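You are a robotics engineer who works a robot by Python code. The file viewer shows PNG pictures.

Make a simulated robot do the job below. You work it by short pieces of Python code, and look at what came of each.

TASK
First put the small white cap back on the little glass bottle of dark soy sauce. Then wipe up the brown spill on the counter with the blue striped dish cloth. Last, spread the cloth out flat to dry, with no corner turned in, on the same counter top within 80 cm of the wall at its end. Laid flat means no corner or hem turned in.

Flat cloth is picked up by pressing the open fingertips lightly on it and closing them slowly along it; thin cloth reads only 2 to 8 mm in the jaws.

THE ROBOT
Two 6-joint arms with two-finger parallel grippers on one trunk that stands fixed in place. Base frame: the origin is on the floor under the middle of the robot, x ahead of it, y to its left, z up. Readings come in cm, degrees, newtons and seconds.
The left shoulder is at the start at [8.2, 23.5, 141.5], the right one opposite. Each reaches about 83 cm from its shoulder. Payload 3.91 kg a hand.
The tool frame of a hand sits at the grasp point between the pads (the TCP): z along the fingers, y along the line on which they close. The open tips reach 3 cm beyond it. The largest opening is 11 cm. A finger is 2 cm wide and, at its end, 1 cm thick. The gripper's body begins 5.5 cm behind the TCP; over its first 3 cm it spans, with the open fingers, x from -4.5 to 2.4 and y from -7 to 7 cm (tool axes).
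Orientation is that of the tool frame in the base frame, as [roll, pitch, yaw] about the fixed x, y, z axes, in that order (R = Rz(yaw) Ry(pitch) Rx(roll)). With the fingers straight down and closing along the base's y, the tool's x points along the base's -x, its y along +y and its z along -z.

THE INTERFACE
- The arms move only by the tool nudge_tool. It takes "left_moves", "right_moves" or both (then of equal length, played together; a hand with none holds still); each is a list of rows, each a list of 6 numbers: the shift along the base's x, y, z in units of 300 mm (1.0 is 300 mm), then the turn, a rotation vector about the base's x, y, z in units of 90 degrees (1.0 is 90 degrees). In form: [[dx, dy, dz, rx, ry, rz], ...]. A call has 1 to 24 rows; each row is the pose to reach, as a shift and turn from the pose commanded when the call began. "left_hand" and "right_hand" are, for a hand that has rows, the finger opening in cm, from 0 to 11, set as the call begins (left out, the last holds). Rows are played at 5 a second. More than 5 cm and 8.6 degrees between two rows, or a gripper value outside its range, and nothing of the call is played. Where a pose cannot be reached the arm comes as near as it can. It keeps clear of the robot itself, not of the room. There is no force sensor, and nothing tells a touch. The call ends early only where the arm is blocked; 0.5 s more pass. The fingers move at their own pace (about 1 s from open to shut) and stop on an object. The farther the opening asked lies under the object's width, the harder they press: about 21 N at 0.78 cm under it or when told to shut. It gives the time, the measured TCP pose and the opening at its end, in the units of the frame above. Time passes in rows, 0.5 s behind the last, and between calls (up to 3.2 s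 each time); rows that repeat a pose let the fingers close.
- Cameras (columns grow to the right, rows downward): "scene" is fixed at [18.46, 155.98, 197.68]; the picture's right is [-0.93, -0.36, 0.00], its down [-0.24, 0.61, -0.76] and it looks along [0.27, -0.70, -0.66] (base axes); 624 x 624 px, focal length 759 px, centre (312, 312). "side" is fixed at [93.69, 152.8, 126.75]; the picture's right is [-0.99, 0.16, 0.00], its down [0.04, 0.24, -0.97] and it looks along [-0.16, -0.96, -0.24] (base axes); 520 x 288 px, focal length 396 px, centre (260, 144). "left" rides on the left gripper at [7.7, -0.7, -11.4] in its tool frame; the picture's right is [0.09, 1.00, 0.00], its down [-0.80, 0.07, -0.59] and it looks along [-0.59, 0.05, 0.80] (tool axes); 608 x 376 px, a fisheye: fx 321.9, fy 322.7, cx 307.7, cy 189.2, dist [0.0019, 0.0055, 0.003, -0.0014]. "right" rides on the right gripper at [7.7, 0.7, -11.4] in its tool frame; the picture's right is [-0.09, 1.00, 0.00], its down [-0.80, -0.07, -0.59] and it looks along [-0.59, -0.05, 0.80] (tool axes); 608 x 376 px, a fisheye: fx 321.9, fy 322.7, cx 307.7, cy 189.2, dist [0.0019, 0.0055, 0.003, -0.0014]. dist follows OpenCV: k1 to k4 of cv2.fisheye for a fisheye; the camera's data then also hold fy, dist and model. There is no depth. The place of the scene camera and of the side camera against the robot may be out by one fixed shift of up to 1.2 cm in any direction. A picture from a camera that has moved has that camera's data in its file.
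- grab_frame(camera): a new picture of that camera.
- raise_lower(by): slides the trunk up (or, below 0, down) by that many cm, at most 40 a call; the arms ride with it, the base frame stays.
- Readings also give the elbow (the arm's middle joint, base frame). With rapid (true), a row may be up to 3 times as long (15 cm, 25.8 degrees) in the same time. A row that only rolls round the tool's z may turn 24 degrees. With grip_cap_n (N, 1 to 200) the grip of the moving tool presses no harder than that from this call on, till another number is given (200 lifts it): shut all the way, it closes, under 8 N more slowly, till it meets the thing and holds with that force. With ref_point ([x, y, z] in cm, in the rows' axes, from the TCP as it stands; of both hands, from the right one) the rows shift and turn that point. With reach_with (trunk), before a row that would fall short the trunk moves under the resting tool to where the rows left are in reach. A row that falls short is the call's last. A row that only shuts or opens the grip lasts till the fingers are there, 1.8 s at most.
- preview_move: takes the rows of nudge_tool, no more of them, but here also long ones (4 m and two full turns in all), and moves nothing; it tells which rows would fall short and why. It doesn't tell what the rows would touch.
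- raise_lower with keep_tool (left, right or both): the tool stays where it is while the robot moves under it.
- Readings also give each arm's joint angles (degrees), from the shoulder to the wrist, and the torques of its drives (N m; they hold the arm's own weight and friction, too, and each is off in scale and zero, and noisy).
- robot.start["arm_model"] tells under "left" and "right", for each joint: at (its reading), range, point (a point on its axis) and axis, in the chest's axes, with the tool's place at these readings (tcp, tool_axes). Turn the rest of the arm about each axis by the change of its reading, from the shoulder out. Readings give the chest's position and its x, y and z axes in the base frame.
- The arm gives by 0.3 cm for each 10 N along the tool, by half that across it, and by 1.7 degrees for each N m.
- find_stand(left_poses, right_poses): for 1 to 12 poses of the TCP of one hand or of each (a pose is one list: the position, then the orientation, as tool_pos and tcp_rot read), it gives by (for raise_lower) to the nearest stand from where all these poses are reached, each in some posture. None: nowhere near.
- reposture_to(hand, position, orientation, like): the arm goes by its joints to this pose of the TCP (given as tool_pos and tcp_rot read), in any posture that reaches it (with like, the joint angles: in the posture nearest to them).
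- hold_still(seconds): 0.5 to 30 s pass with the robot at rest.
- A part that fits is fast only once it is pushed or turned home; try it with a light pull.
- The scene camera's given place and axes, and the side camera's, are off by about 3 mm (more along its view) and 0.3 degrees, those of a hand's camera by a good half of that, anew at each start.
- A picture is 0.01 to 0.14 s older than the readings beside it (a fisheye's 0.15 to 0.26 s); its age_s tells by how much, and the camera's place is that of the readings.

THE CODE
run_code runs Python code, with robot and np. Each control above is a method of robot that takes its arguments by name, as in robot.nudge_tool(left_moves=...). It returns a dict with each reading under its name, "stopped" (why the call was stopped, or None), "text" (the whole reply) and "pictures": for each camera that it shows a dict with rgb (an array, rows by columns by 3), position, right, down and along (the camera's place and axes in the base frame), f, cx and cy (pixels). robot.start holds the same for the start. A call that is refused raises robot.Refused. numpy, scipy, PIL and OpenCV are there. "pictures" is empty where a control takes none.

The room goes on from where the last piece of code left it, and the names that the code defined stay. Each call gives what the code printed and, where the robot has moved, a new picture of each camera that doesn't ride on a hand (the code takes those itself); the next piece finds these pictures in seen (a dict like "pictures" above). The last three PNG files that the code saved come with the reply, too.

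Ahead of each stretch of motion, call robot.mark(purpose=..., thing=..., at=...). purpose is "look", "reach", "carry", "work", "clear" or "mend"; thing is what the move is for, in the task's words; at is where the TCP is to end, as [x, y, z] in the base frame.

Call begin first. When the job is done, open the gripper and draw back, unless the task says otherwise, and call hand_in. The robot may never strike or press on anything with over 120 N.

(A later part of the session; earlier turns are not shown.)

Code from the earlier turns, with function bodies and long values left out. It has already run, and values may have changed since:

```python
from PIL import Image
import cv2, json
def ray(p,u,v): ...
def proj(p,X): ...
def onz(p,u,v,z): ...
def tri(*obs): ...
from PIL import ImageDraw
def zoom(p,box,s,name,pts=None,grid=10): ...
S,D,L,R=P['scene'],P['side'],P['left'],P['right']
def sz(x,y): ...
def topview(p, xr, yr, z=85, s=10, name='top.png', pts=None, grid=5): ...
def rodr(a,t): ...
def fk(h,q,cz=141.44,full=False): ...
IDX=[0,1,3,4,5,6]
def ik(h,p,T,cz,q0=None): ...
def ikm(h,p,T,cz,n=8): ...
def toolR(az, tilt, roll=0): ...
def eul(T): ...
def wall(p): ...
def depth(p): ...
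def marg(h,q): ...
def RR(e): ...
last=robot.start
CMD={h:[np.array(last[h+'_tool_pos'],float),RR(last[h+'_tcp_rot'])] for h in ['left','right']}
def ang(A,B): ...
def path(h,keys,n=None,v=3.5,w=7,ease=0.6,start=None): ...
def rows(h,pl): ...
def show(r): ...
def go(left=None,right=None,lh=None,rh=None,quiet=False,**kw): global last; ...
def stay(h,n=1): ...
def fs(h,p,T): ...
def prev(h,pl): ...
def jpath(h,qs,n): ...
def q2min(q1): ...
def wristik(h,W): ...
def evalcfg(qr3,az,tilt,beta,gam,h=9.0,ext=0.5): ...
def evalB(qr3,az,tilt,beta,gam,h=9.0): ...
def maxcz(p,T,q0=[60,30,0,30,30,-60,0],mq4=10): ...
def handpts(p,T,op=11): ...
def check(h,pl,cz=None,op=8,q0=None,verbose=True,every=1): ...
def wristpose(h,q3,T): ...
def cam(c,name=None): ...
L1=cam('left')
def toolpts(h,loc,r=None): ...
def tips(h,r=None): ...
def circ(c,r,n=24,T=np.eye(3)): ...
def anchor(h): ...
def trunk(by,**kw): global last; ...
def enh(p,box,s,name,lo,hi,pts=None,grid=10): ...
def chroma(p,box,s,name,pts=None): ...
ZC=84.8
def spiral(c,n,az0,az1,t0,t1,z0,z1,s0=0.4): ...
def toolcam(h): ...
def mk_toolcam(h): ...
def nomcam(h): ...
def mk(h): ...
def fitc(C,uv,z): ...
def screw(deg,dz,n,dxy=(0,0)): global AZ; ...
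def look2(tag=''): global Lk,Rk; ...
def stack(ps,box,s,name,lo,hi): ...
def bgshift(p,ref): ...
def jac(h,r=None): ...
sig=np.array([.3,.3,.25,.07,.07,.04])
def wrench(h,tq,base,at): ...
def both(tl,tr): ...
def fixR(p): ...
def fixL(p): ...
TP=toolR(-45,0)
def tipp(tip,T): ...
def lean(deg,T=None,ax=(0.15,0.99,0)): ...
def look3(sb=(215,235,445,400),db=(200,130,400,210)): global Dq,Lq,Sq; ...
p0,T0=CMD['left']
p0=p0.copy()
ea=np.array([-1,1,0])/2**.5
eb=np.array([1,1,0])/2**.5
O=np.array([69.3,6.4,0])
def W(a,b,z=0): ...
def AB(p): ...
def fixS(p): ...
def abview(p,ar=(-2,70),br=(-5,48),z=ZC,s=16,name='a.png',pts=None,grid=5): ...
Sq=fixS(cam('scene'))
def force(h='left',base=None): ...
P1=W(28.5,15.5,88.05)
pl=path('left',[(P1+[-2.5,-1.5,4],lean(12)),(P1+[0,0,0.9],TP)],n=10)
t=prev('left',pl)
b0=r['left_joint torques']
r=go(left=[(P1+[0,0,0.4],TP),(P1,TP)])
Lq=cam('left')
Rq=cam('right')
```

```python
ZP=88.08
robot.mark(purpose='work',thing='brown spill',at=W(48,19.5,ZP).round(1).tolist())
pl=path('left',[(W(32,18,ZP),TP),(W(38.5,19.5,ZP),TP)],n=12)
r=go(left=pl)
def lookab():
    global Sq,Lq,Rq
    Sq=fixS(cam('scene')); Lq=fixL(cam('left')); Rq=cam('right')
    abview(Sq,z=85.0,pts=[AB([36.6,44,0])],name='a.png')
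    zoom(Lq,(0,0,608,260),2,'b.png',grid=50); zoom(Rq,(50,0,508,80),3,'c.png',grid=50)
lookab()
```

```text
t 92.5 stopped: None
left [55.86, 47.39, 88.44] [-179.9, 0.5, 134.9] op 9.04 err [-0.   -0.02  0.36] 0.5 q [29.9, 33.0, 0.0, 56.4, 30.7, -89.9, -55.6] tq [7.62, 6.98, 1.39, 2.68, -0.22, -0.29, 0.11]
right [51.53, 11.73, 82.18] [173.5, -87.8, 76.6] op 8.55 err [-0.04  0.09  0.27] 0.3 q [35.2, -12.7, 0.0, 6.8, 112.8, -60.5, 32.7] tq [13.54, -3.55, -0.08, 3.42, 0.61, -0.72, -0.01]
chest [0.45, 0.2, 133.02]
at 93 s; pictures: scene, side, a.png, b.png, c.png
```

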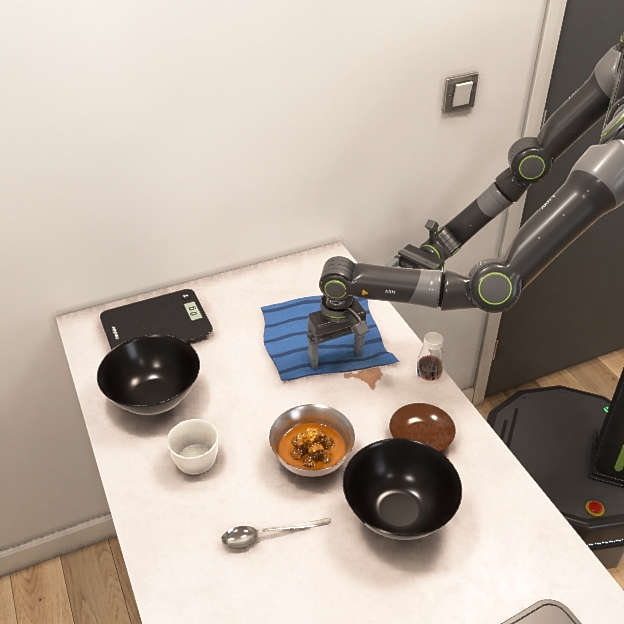

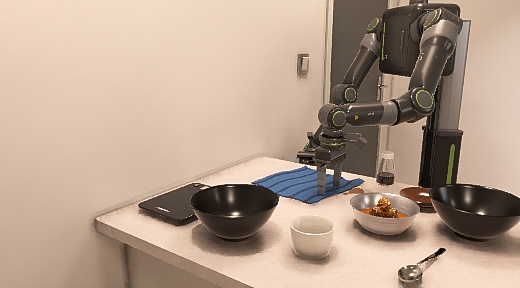

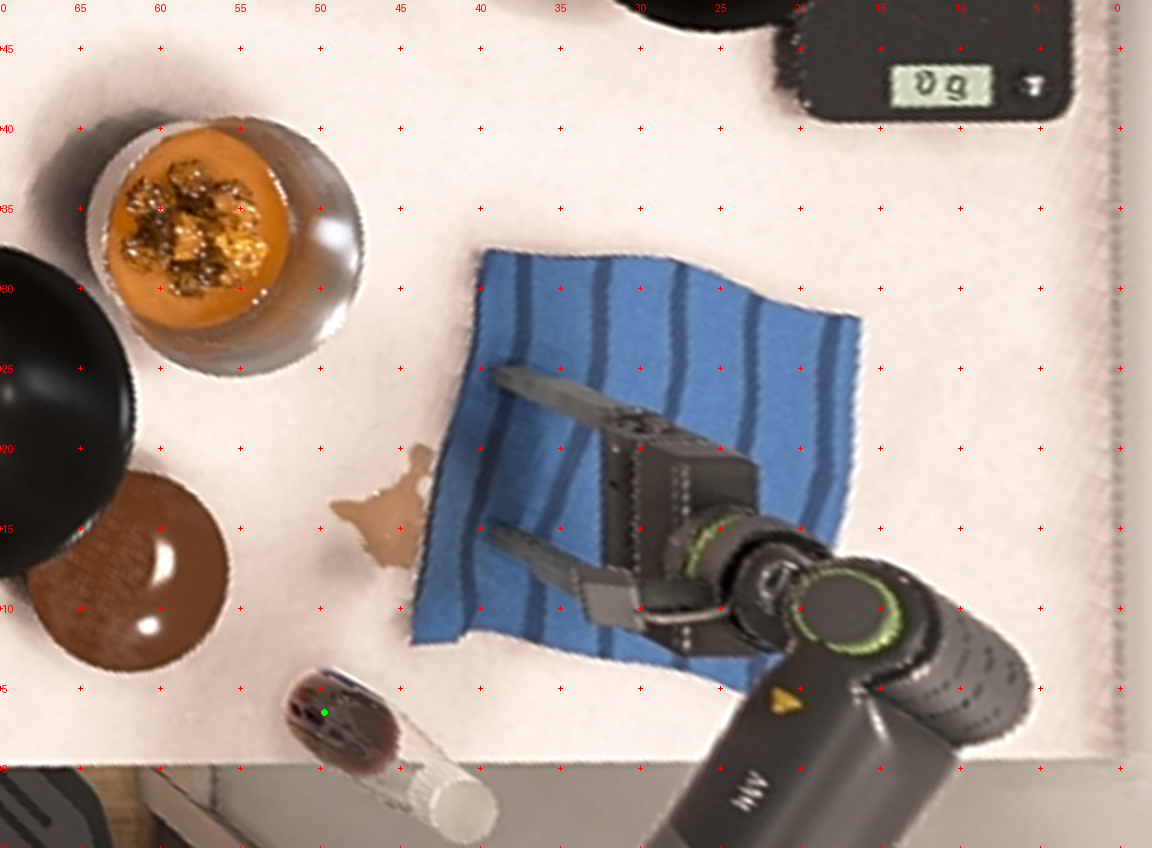

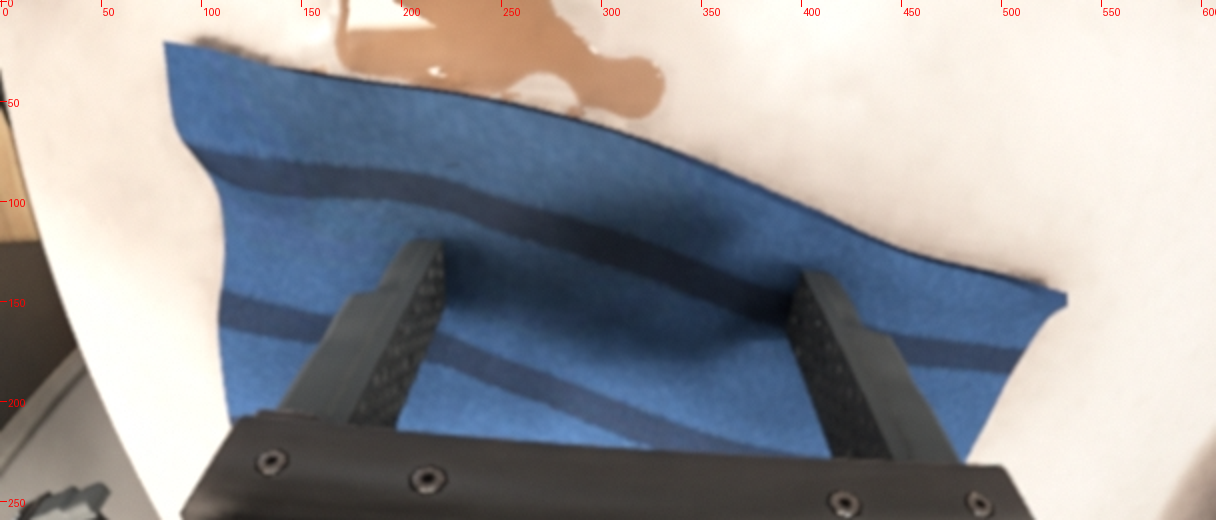

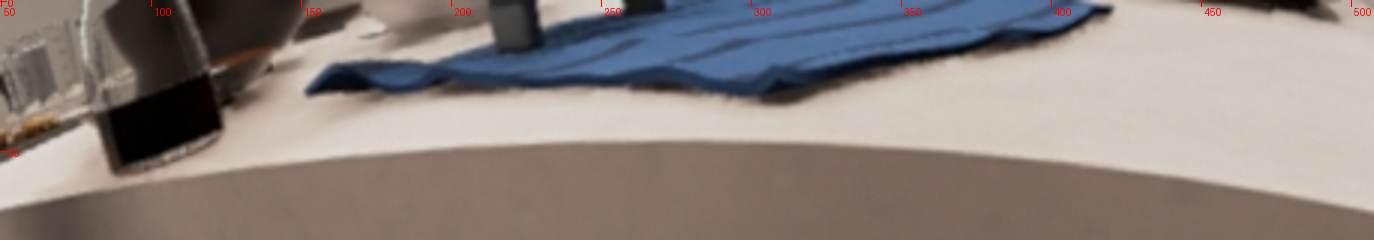

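```python
pl=path('left',[(W(48.3,20.6,ZP+0.05),TP)],n=12)
r=go(left=pl)
lookab()
```

```text
t 95.2 stopped: None
left [49.88, 55.07, 88.32] [-179.9, 0.6, 134.9] op 9.04 err [ 0.17 -0.05  0.19] 0.6 q [21.4, 42.6, 0.0, 59.7, 40.8, -87.5, -60.0] tq [5.54, 9.13, 1.71, 2.16, -0.26, -0.18, 0.1]
right [51.51, 11.71, 82.2] [173.3, -87.9, 76.7] op 8.55 err [-0.06  0.07  0.29] 0.3 q [35.2, -12.7, 0.0, 6.8, 112.9, -60.5, 32.7] tq [13.37, -3.73, 0.05, 3.65, 0.56, -0.71, -0.02]
chest [0.41, 0.21, 133.02]
at 95 s; pictures: scene, side, a.png, b.png, c.png
```

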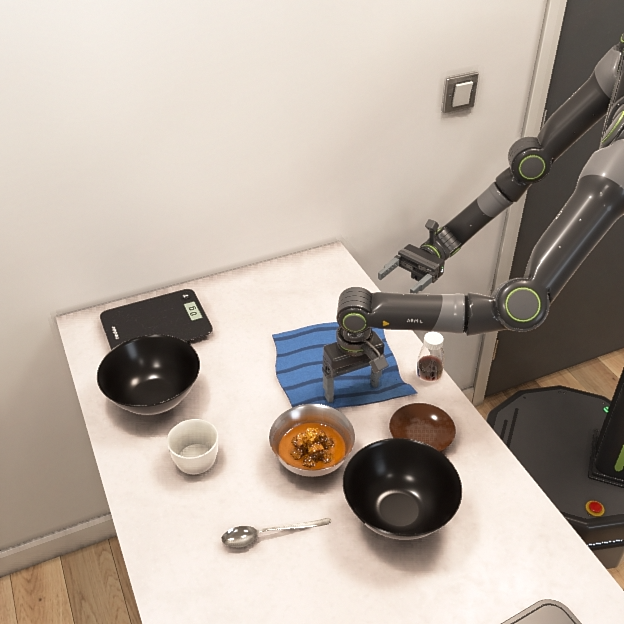

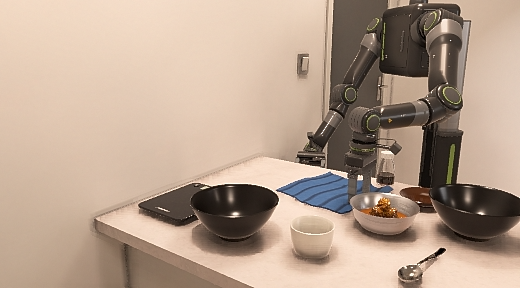

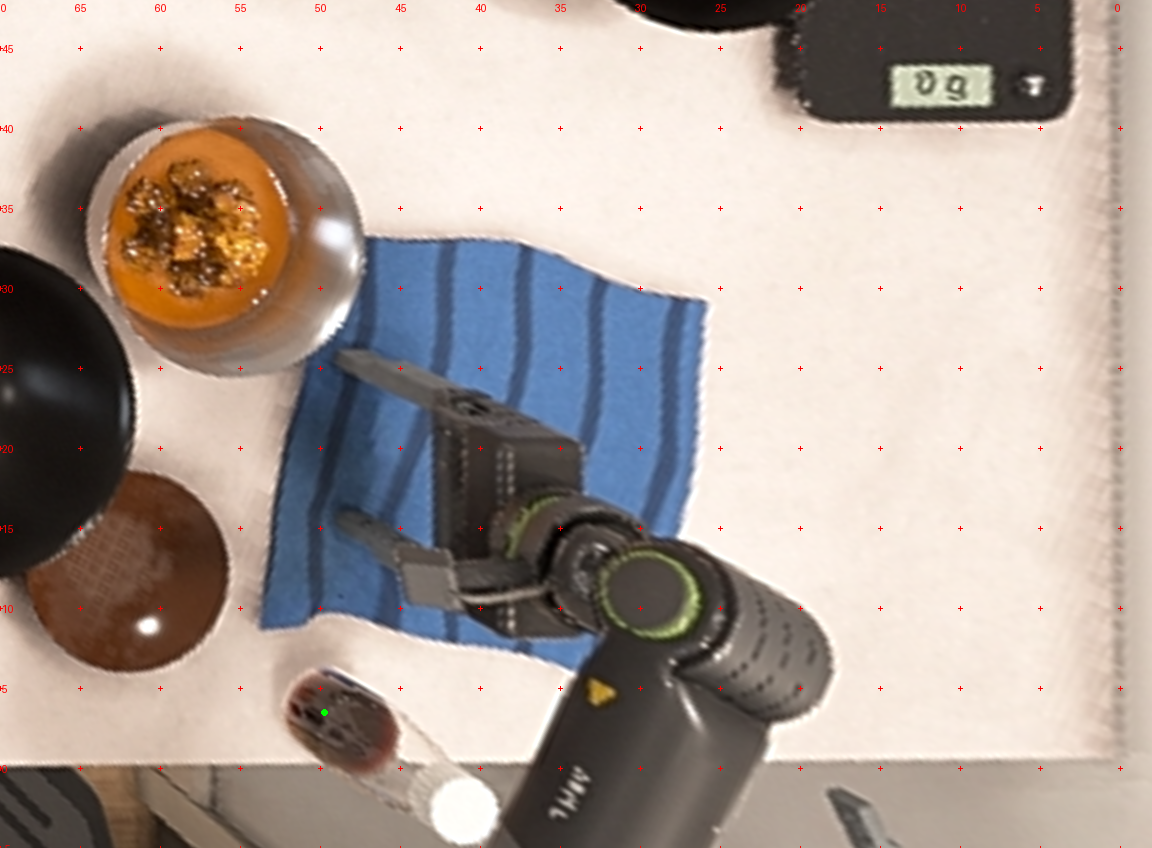

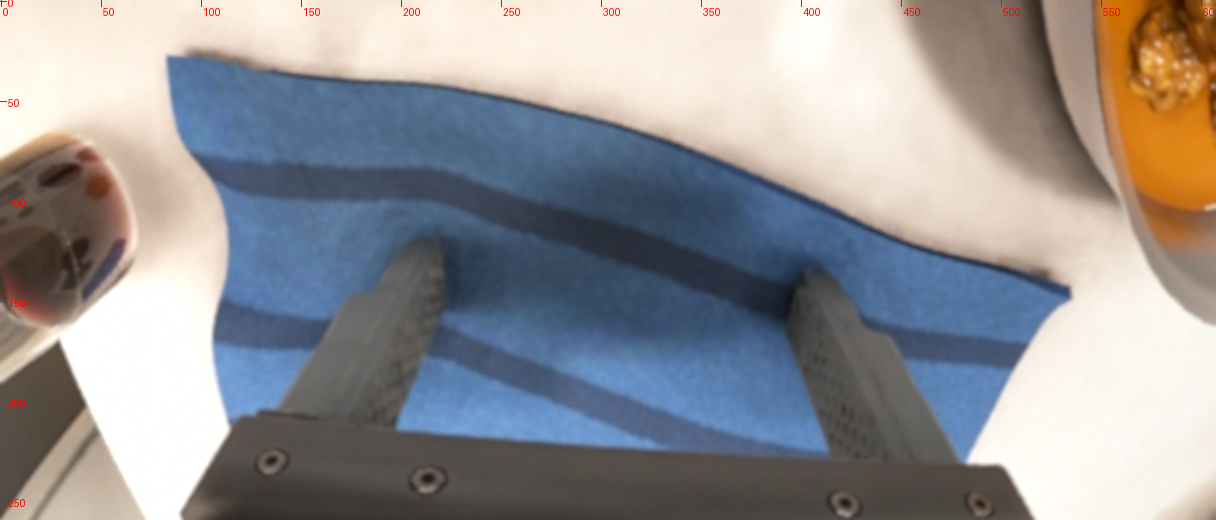

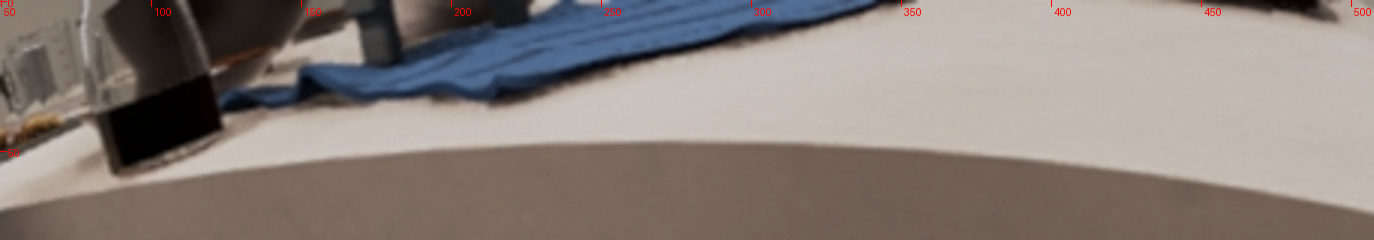

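```python
robot.mark(purpose='work',thing='brown spill',at=W(39.5,20.2,ZP).round(1).tolist())
pl=path('left',[(W(39.5,20.2,ZP+0.05),TP)],n=12)
r=go(left=pl)
lookab()
```

```text
t 97.9 stopped: None
left [55.49, 48.89, 88.31] [-179.9, 0.1, 134.9] op 9.04 err [-0.16  0.28  0.18] 0.2 q [30.0, 34.2, 0.0, 54.9, 31.2, -89.3, -56.8] tq [9.66, 5.06, 1.46, 4.03, 0.7, 0.34, 0.24]
right [51.48, 11.75, 82.2] [172.9, -87.8, 77.2] op 8.55 err [-0.09  0.11  0.29] 0.3 q [35.1, -12.7, 0.0, 7.1, 112.7, -60.5, 32.9] tq [13.56, -4.34, 0.14, 3.42, 0.56, -0.68, 0.02]
chest [0.47, 0.16, 133.03]
at 98 s; pictures: scene, side, a.png, b.png, c.png
```

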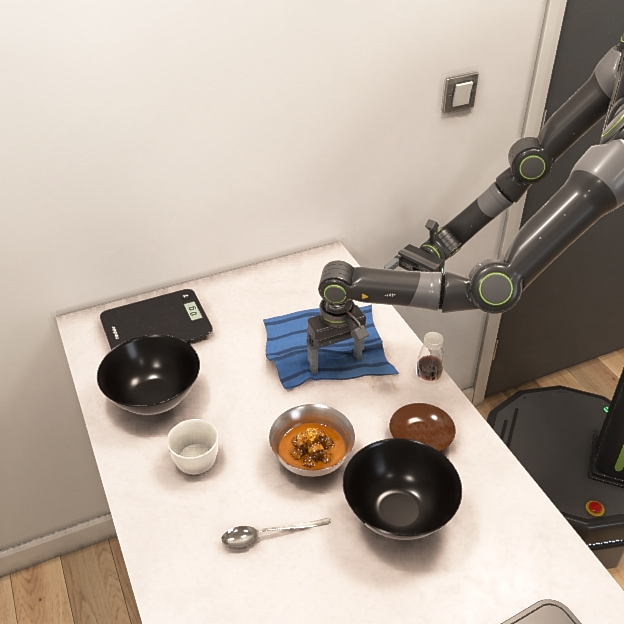

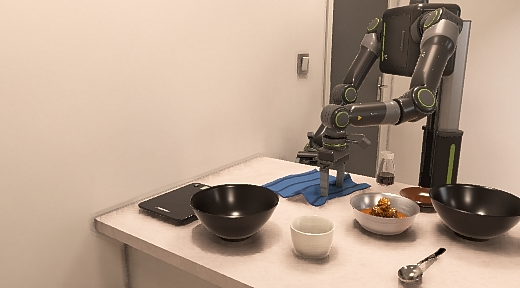

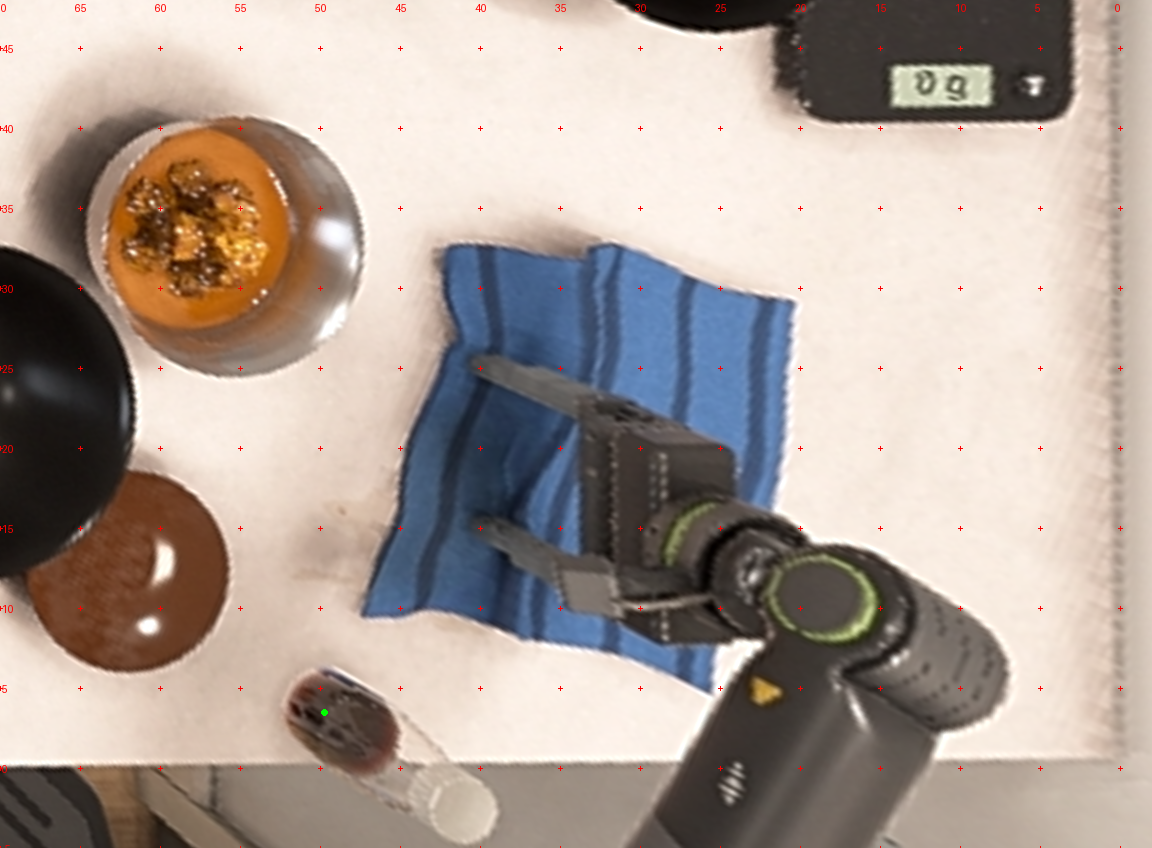

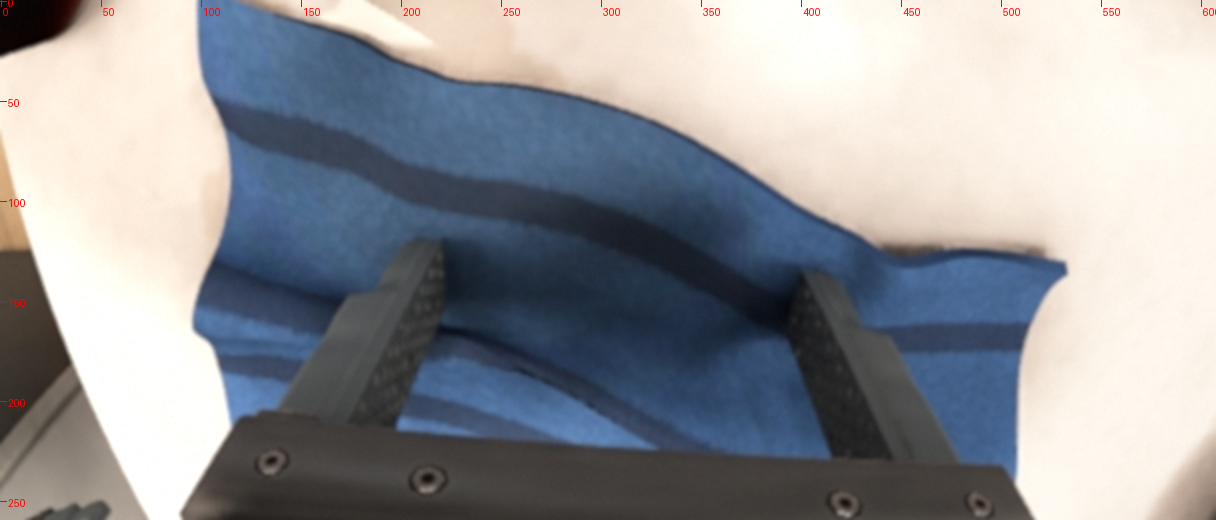

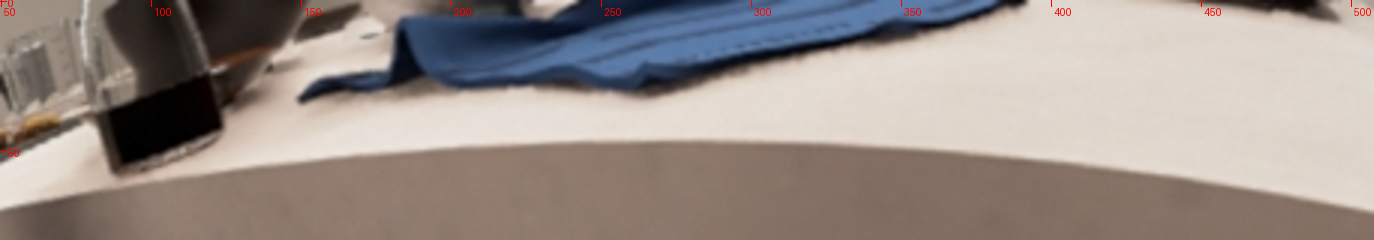

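```python
def avg(c,n=6):
    ps=[cam(c) for _ in range(n)]; q=dict(ps[0]); q['rgb']=np.mean([p['rgb'] for p in ps],0).astype(np.float32); return q
def stain(p,ar=(20,62),br=(0,32),s=26,name='a.png',lo=-0.01,hi=0.10):
    As=np.arange(ar[1],ar[0],-1/s); Bs=np.arange(br[1],br[0],-1/s); Bm,Am=np.meshgrid(Bs,As,indexing='ij')
    uv=proj(p,W(Am,Bm,np.full_like(Am,ZC))).astype(np.float32)
    im=cv2.remap(p['rgb'].astype(np.float32),uv[...,0],uv[...,1],cv2.INTER_LINEAR)+1
    c=np.log(im[...,0]/im[...,2]); m=(im[...,0]>120)&(c>0)&(c<0.25); c0=np.median(c[m])
    g=(np.clip((c-c0-lo)/(hi-lo),0,1)*255).astype(np.uint8); col=cv2.applyColorMap(g,cv2.COLORMAP_INFERNO)[...,::-1]
    I=Image.fromarray(col.copy()); d=ImageDraw.Draw(I)
    for b in range(br[0],br[1]+1,2): d.text((2,(br[1]-b)*s-5),str(b),fill='cyan')
    for a in range(ar[0],ar[1]+1,2): d.text(((ar[1]-a)*s-5,2),str(a),fill='cyan')
    I.save(name); return c-c0
Sa=fixS(avg('scene'))
c=stain(Sa,name='a.png')
c0=stain(fixS(S),name='b.png',hi=0.7); print(np.percentile(c0,[90,95,99]))
zoom(Sa['rgb'].astype(np.uint8),(335,345,425,415),12,'c.png')
```

```text
[0.68 0.92 1.42]
at 98 s; pictures: a.png, b.png, c.png
```

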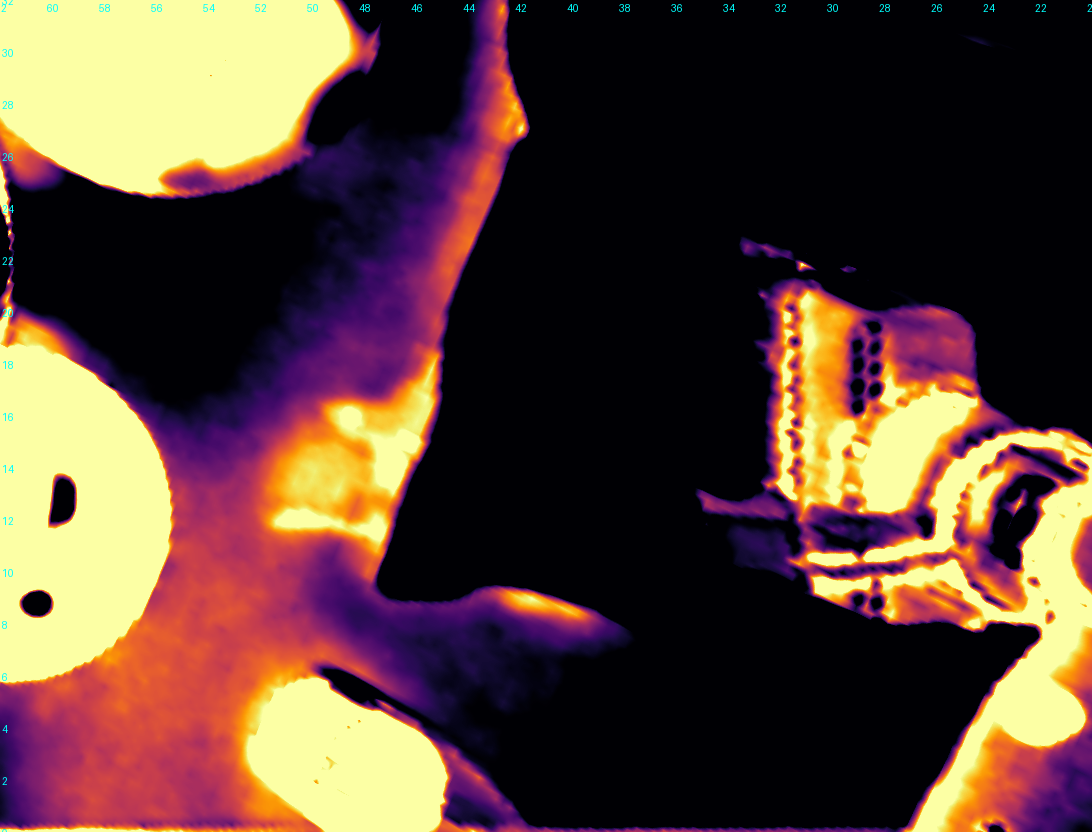

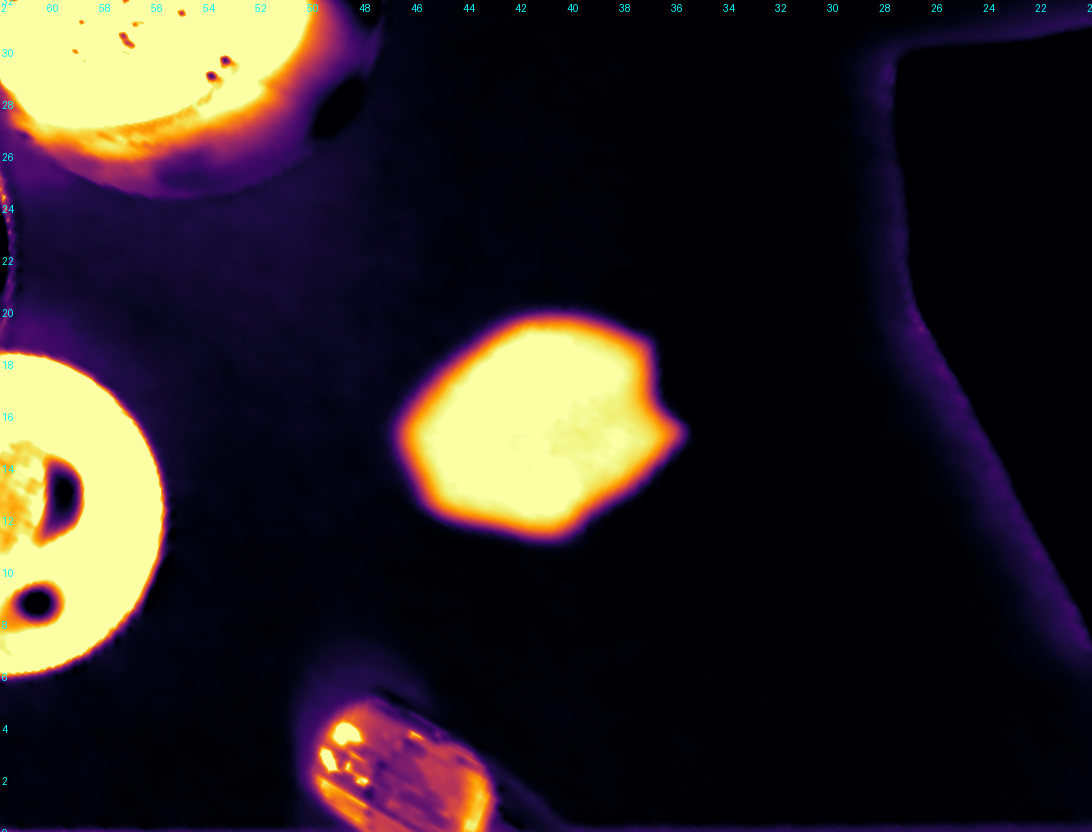

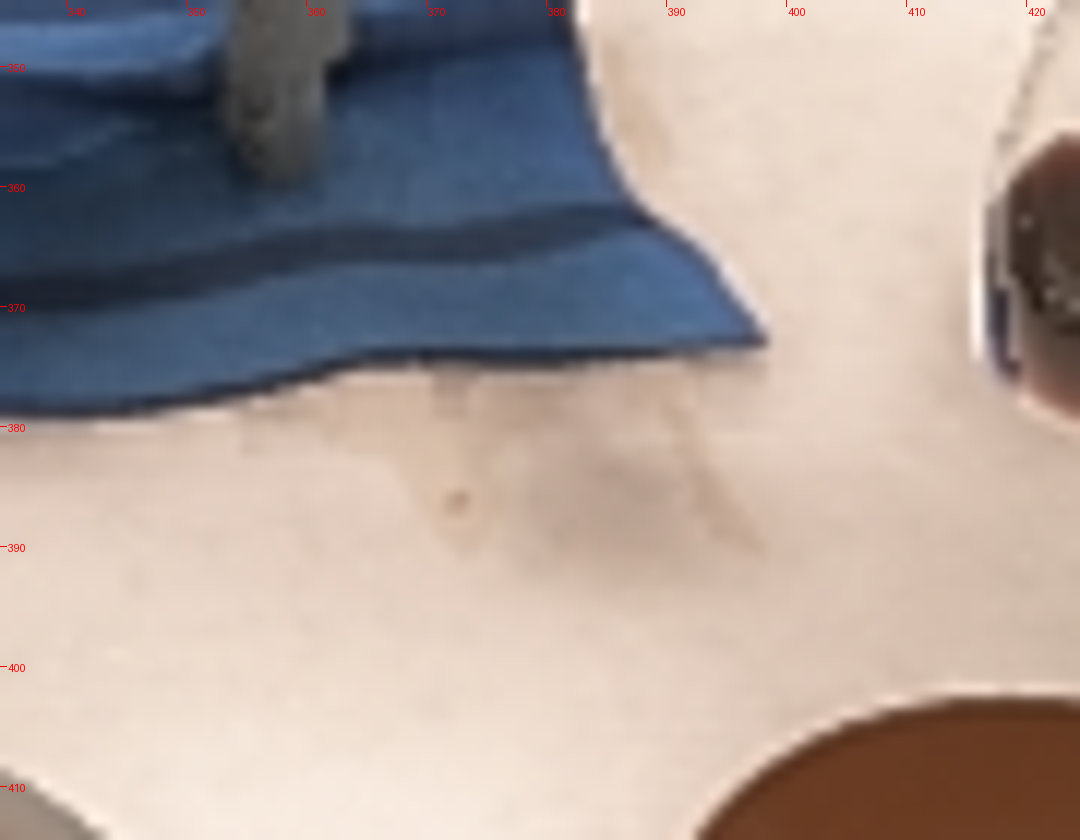

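```python
def ep(a,b,z,az=-45,tilt=0):
    T=toolR(az,tilt); k=min(1,tilt/8)
    return (W(a,b,z)-3*T[:,2]-k*T[:,0],T)
ZE=85.1
pl=path('left',[ep(39.3,20.2,88.3,-45,4),ep(33,19,89.3,-45,14),ep(26.5,17.8,87.6,-45,24),ep(25.5,17.7,ZE,-45,25)],n=13)
pull=path('left',[ep(13,19,ZE,-45,32)],n=14,start=pl[-1])
q=check('left',pl,op=9,every=4); check('left',pull,op=9,every=4,q0=q); print(prev('left',pl+pull[3::5]+pull[-1:]))
robot.mark(purpose='reach',thing='blue striped dish cloth',at=pl[-1][0].round(1).tolist())
r=go(left=pl)
lookab()
```

```text
0 [55.7 48.6 88.7] [ 29.  34.   0.  57.  32. -90. -56.] e0.00 m25 q2m 48.1 wall hand 35.0 wrist 39.7 depth 27.2 zmin 85.7 elb [ 27.  42. 109.] step 0.6 0.5
4 [57.7 45.9 92.2] [ 29.  36.   0.  64.  40. -91. -53.] e0.00 m24 q2m 49.4 wall hand 32.6 wrist 39.3 depth 26.7 zmin 89.1 elb [ 27.  43. 109.] step 1.9 2.7
8 [61.9 39.4 91.7] [ 31.  30.   0.  62.  44. -83. -51.] e0.00 m32 q2m 44.6 wall hand 26.2 wrist 35.2 depth 25.1 zmin 88.5 elb [ 28.  40. 108.] step 1.9 2.8
12 [63.5 37.2 88.2] [ 32.  27.   0.  54.  45. -74. -56.] e0.00 m41 q2m 41.6 wall hand 23.7 wrist 33.9 depth 24.7 zmin 85.1 elb [ 29.  38. 108.] step 0.5 0.2
0 [63.7 37.  88.2] [ 33.  27.   0.  54.  45. -74. -56.] e0.00 m41 q2m 41.5 wall hand 23.4 wrist 33.7 depth 24.7 zmin 85.1 elb [ 29.  38. 108.] step 14.1 25.1
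4 [66.7 34.7 88.2] [ 38.  24.   0.  46.  45. -70. -58.] e0.00 m44 q2m 40.4 wall hand 19.6 wrist 30.6 depth 25.1 zmin 85.1 elb [ 32.  36. 109.] step 1.0 0.6
8 [69.9 32.1 88.2] [ 45.  21.   0.  33.  46. -64. -62.] e0.00 m31 q2m 39.4 wall hand 15.4 wrist 27.1 depth 25.6 zmin 85.1 elb [ 35.  34. 112.] step 1.0 0.6
12 [72.8 29.7 88.2] [ 57.  19.   0.   7.  52. -53. -74.] e0.16 m5 q2m 39.7 wall hand 11.6 wrist 24.1 depth 26.0 zmin 85.1 elb [ 40.  31. 118.] step 0.7 0.4
13 [73.  29.6 88.2] [ 57.  19.   0.   7.  52. -52. -74.] e0.26 m5 q2m 39.5 wall hand 11.3 wrist 23.9 depth 26.0 zmin 85.1 elb [ 40.  31. 118.] step 0.3 0.1
left hand would fall short: row 16, 17 (row 16: the arm is stretched; short by 1.6 cm and 1.0 degrees; the last pose is in reach with the trunk moved by -5.0 cm; with reach_with the robot looks for a place from which the rows are in reach)
t 100.8 stopped: None
left [63.52, 37.29, 88.41] [179.9, 24.9, 134.7] op 9.04 err [-0.01  0.09  0.17] 0.3 q [32.3, 27.2, 0.0, 53.9, 45.5, -74.1, -56.5] tq [11.25, 5.01, 1.27, 4.45, 0.37, 0.07, 0.09]
right [51.49, 11.77, 82.18] [172.6, -87.7, 77.3] op 8.55 err [-0.08  0.13  0.27] 0.4 q [35.0, -12.7, 0.0, 7.1, 112.7, -60.4, 32.8] tq [13.18, -3.89, -0.21, 3.55, 0.56, -0.71, -0.02]
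chest [0.46, 0.15, 133.11]
at 101 s; pictures: scene, side, a.png, b.png, c.png
```

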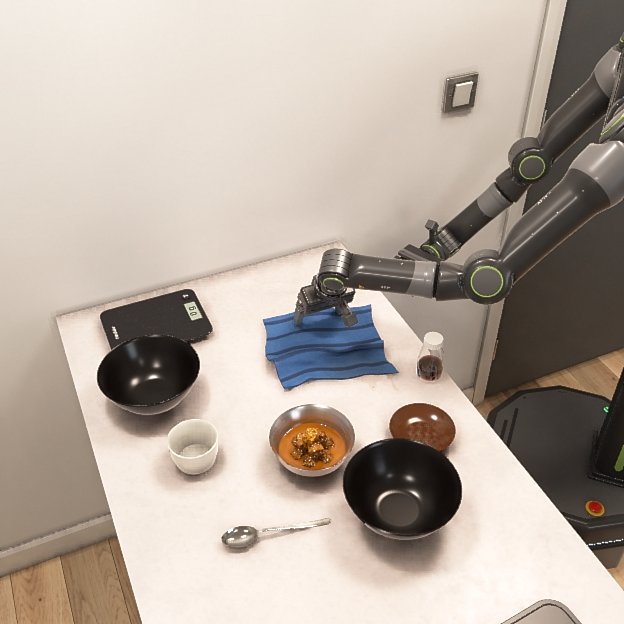

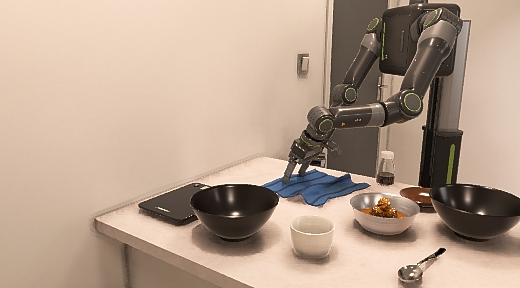

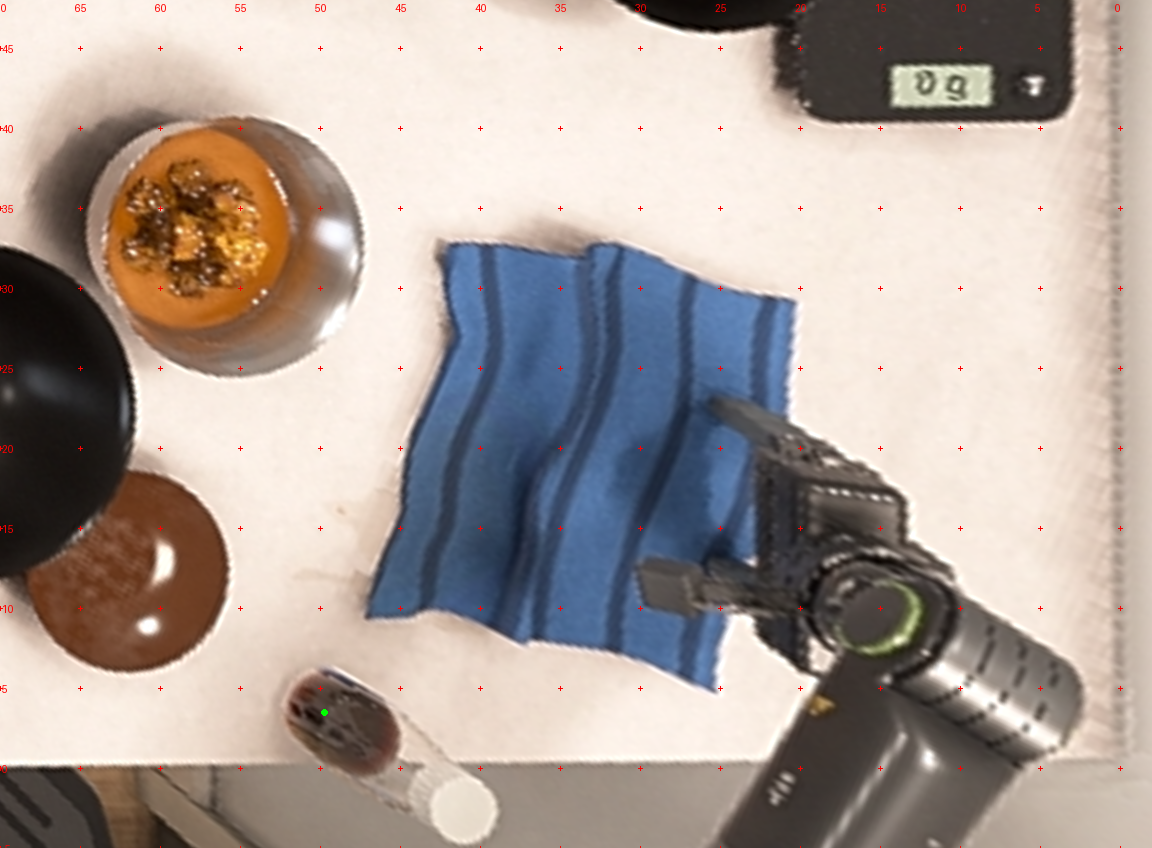

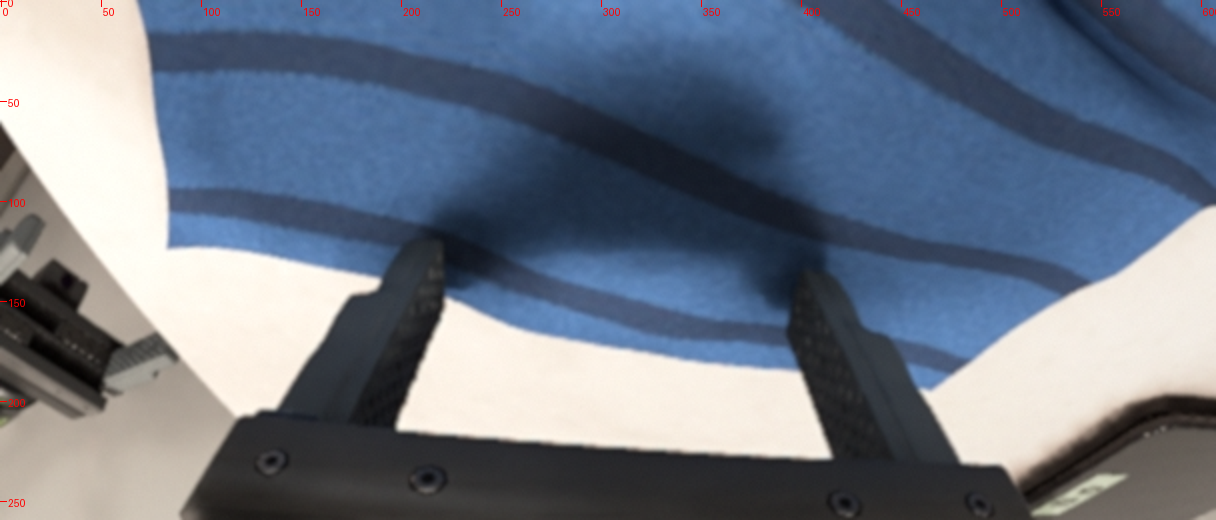

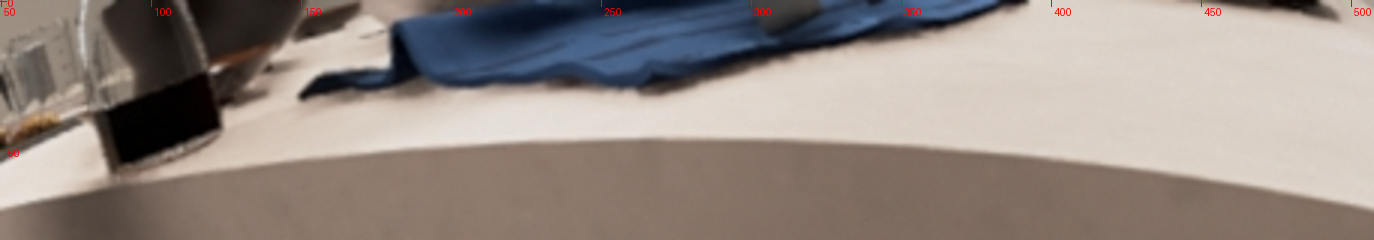

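```python
pull=path('left',[ep(14.5,19,ZE,-45,40)],n=14)
check('left',pull,op=9,every=6); t=prev('left',pull); print(t)
if t.startswith('every'):
    robot.mark(purpose='work',thing='brown spill',at=pull[-1][0].round(1).tolist())
    r=go(left=pull)
    Sa=fixS(avg('scene')); c=stain(Sa,name='b.png',hi=0.15)
    abview(fixS(cam('scene')),z=85.0,name='a.png')
    zoom(Sa['rgb'].astype(np.uint8),(320,330,425,415),10,'c.png')
```

```text
0 [63.7 37.1 88.2] [ 32.  27.   0.  53.  46. -74. -56.] e0.00 m41 q2m 41.5 wall hand 23.5 wrist 33.8 depth 24.7 zmin 85.1 elb [ 29.  38. 108.] step 0.2 0.3
6 [67.6 34.1 88.1] [ 38.  24.   0.  43.  51. -66. -62.] e0.00 m41 q2m 40.5 wall hand 18.3 wrist 31.0 depth 25.4 zmin 85.1 elb [ 32.  36. 109.] step 0.9 1.3
12 [71.5 31.  88. ] [ 47.  22.   0.  24.  60. -56. -74.] e0.00 m22 q2m 39.9 wall hand 13.2 wrist 28.0 depth 26.0 zmin 85.1 elb [ 36.  34. 113.] step 0.6 0.8
13 [71.7 30.9 88. ] [ 47.  21.   0.  23.  61. -56. -75.] e0.00 m21 q2m 39.9 wall hand 13.0 wrist 27.9 depth 26.0 zmin 85.1 elb [ 37.  33. 113.] step 0.2 0.3
every row is in reach
t 104.2 stopped: None
left [71.92, 30.98, 88.23] [179.9, 40.4, 134.9] op 9.04 err [0.26 0.07 0.19] 0.4 q [49.6, 21.8, 0.0, 17.8, 62.9, -54.6, -79.0] tq [12.23, 3.62, 1.55, 3.45, 0.1, -0.45, 0.14]
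right [51.5, 11.77, 82.16] [173.1, -87.9, 76.8] op 8.55 err [-0.07  0.13  0.25] 0.3 q [35.0, -12.7, 0.0, 7.1, 112.7, -60.4, 32.8] tq [13.48, -4.2, 0.06, 3.25, 0.53, -0.76, 0.0]
chest [0.46, 0.12, 133.1]
at 104 s; pictures: scene, side, b.png, a.png, c.png
```

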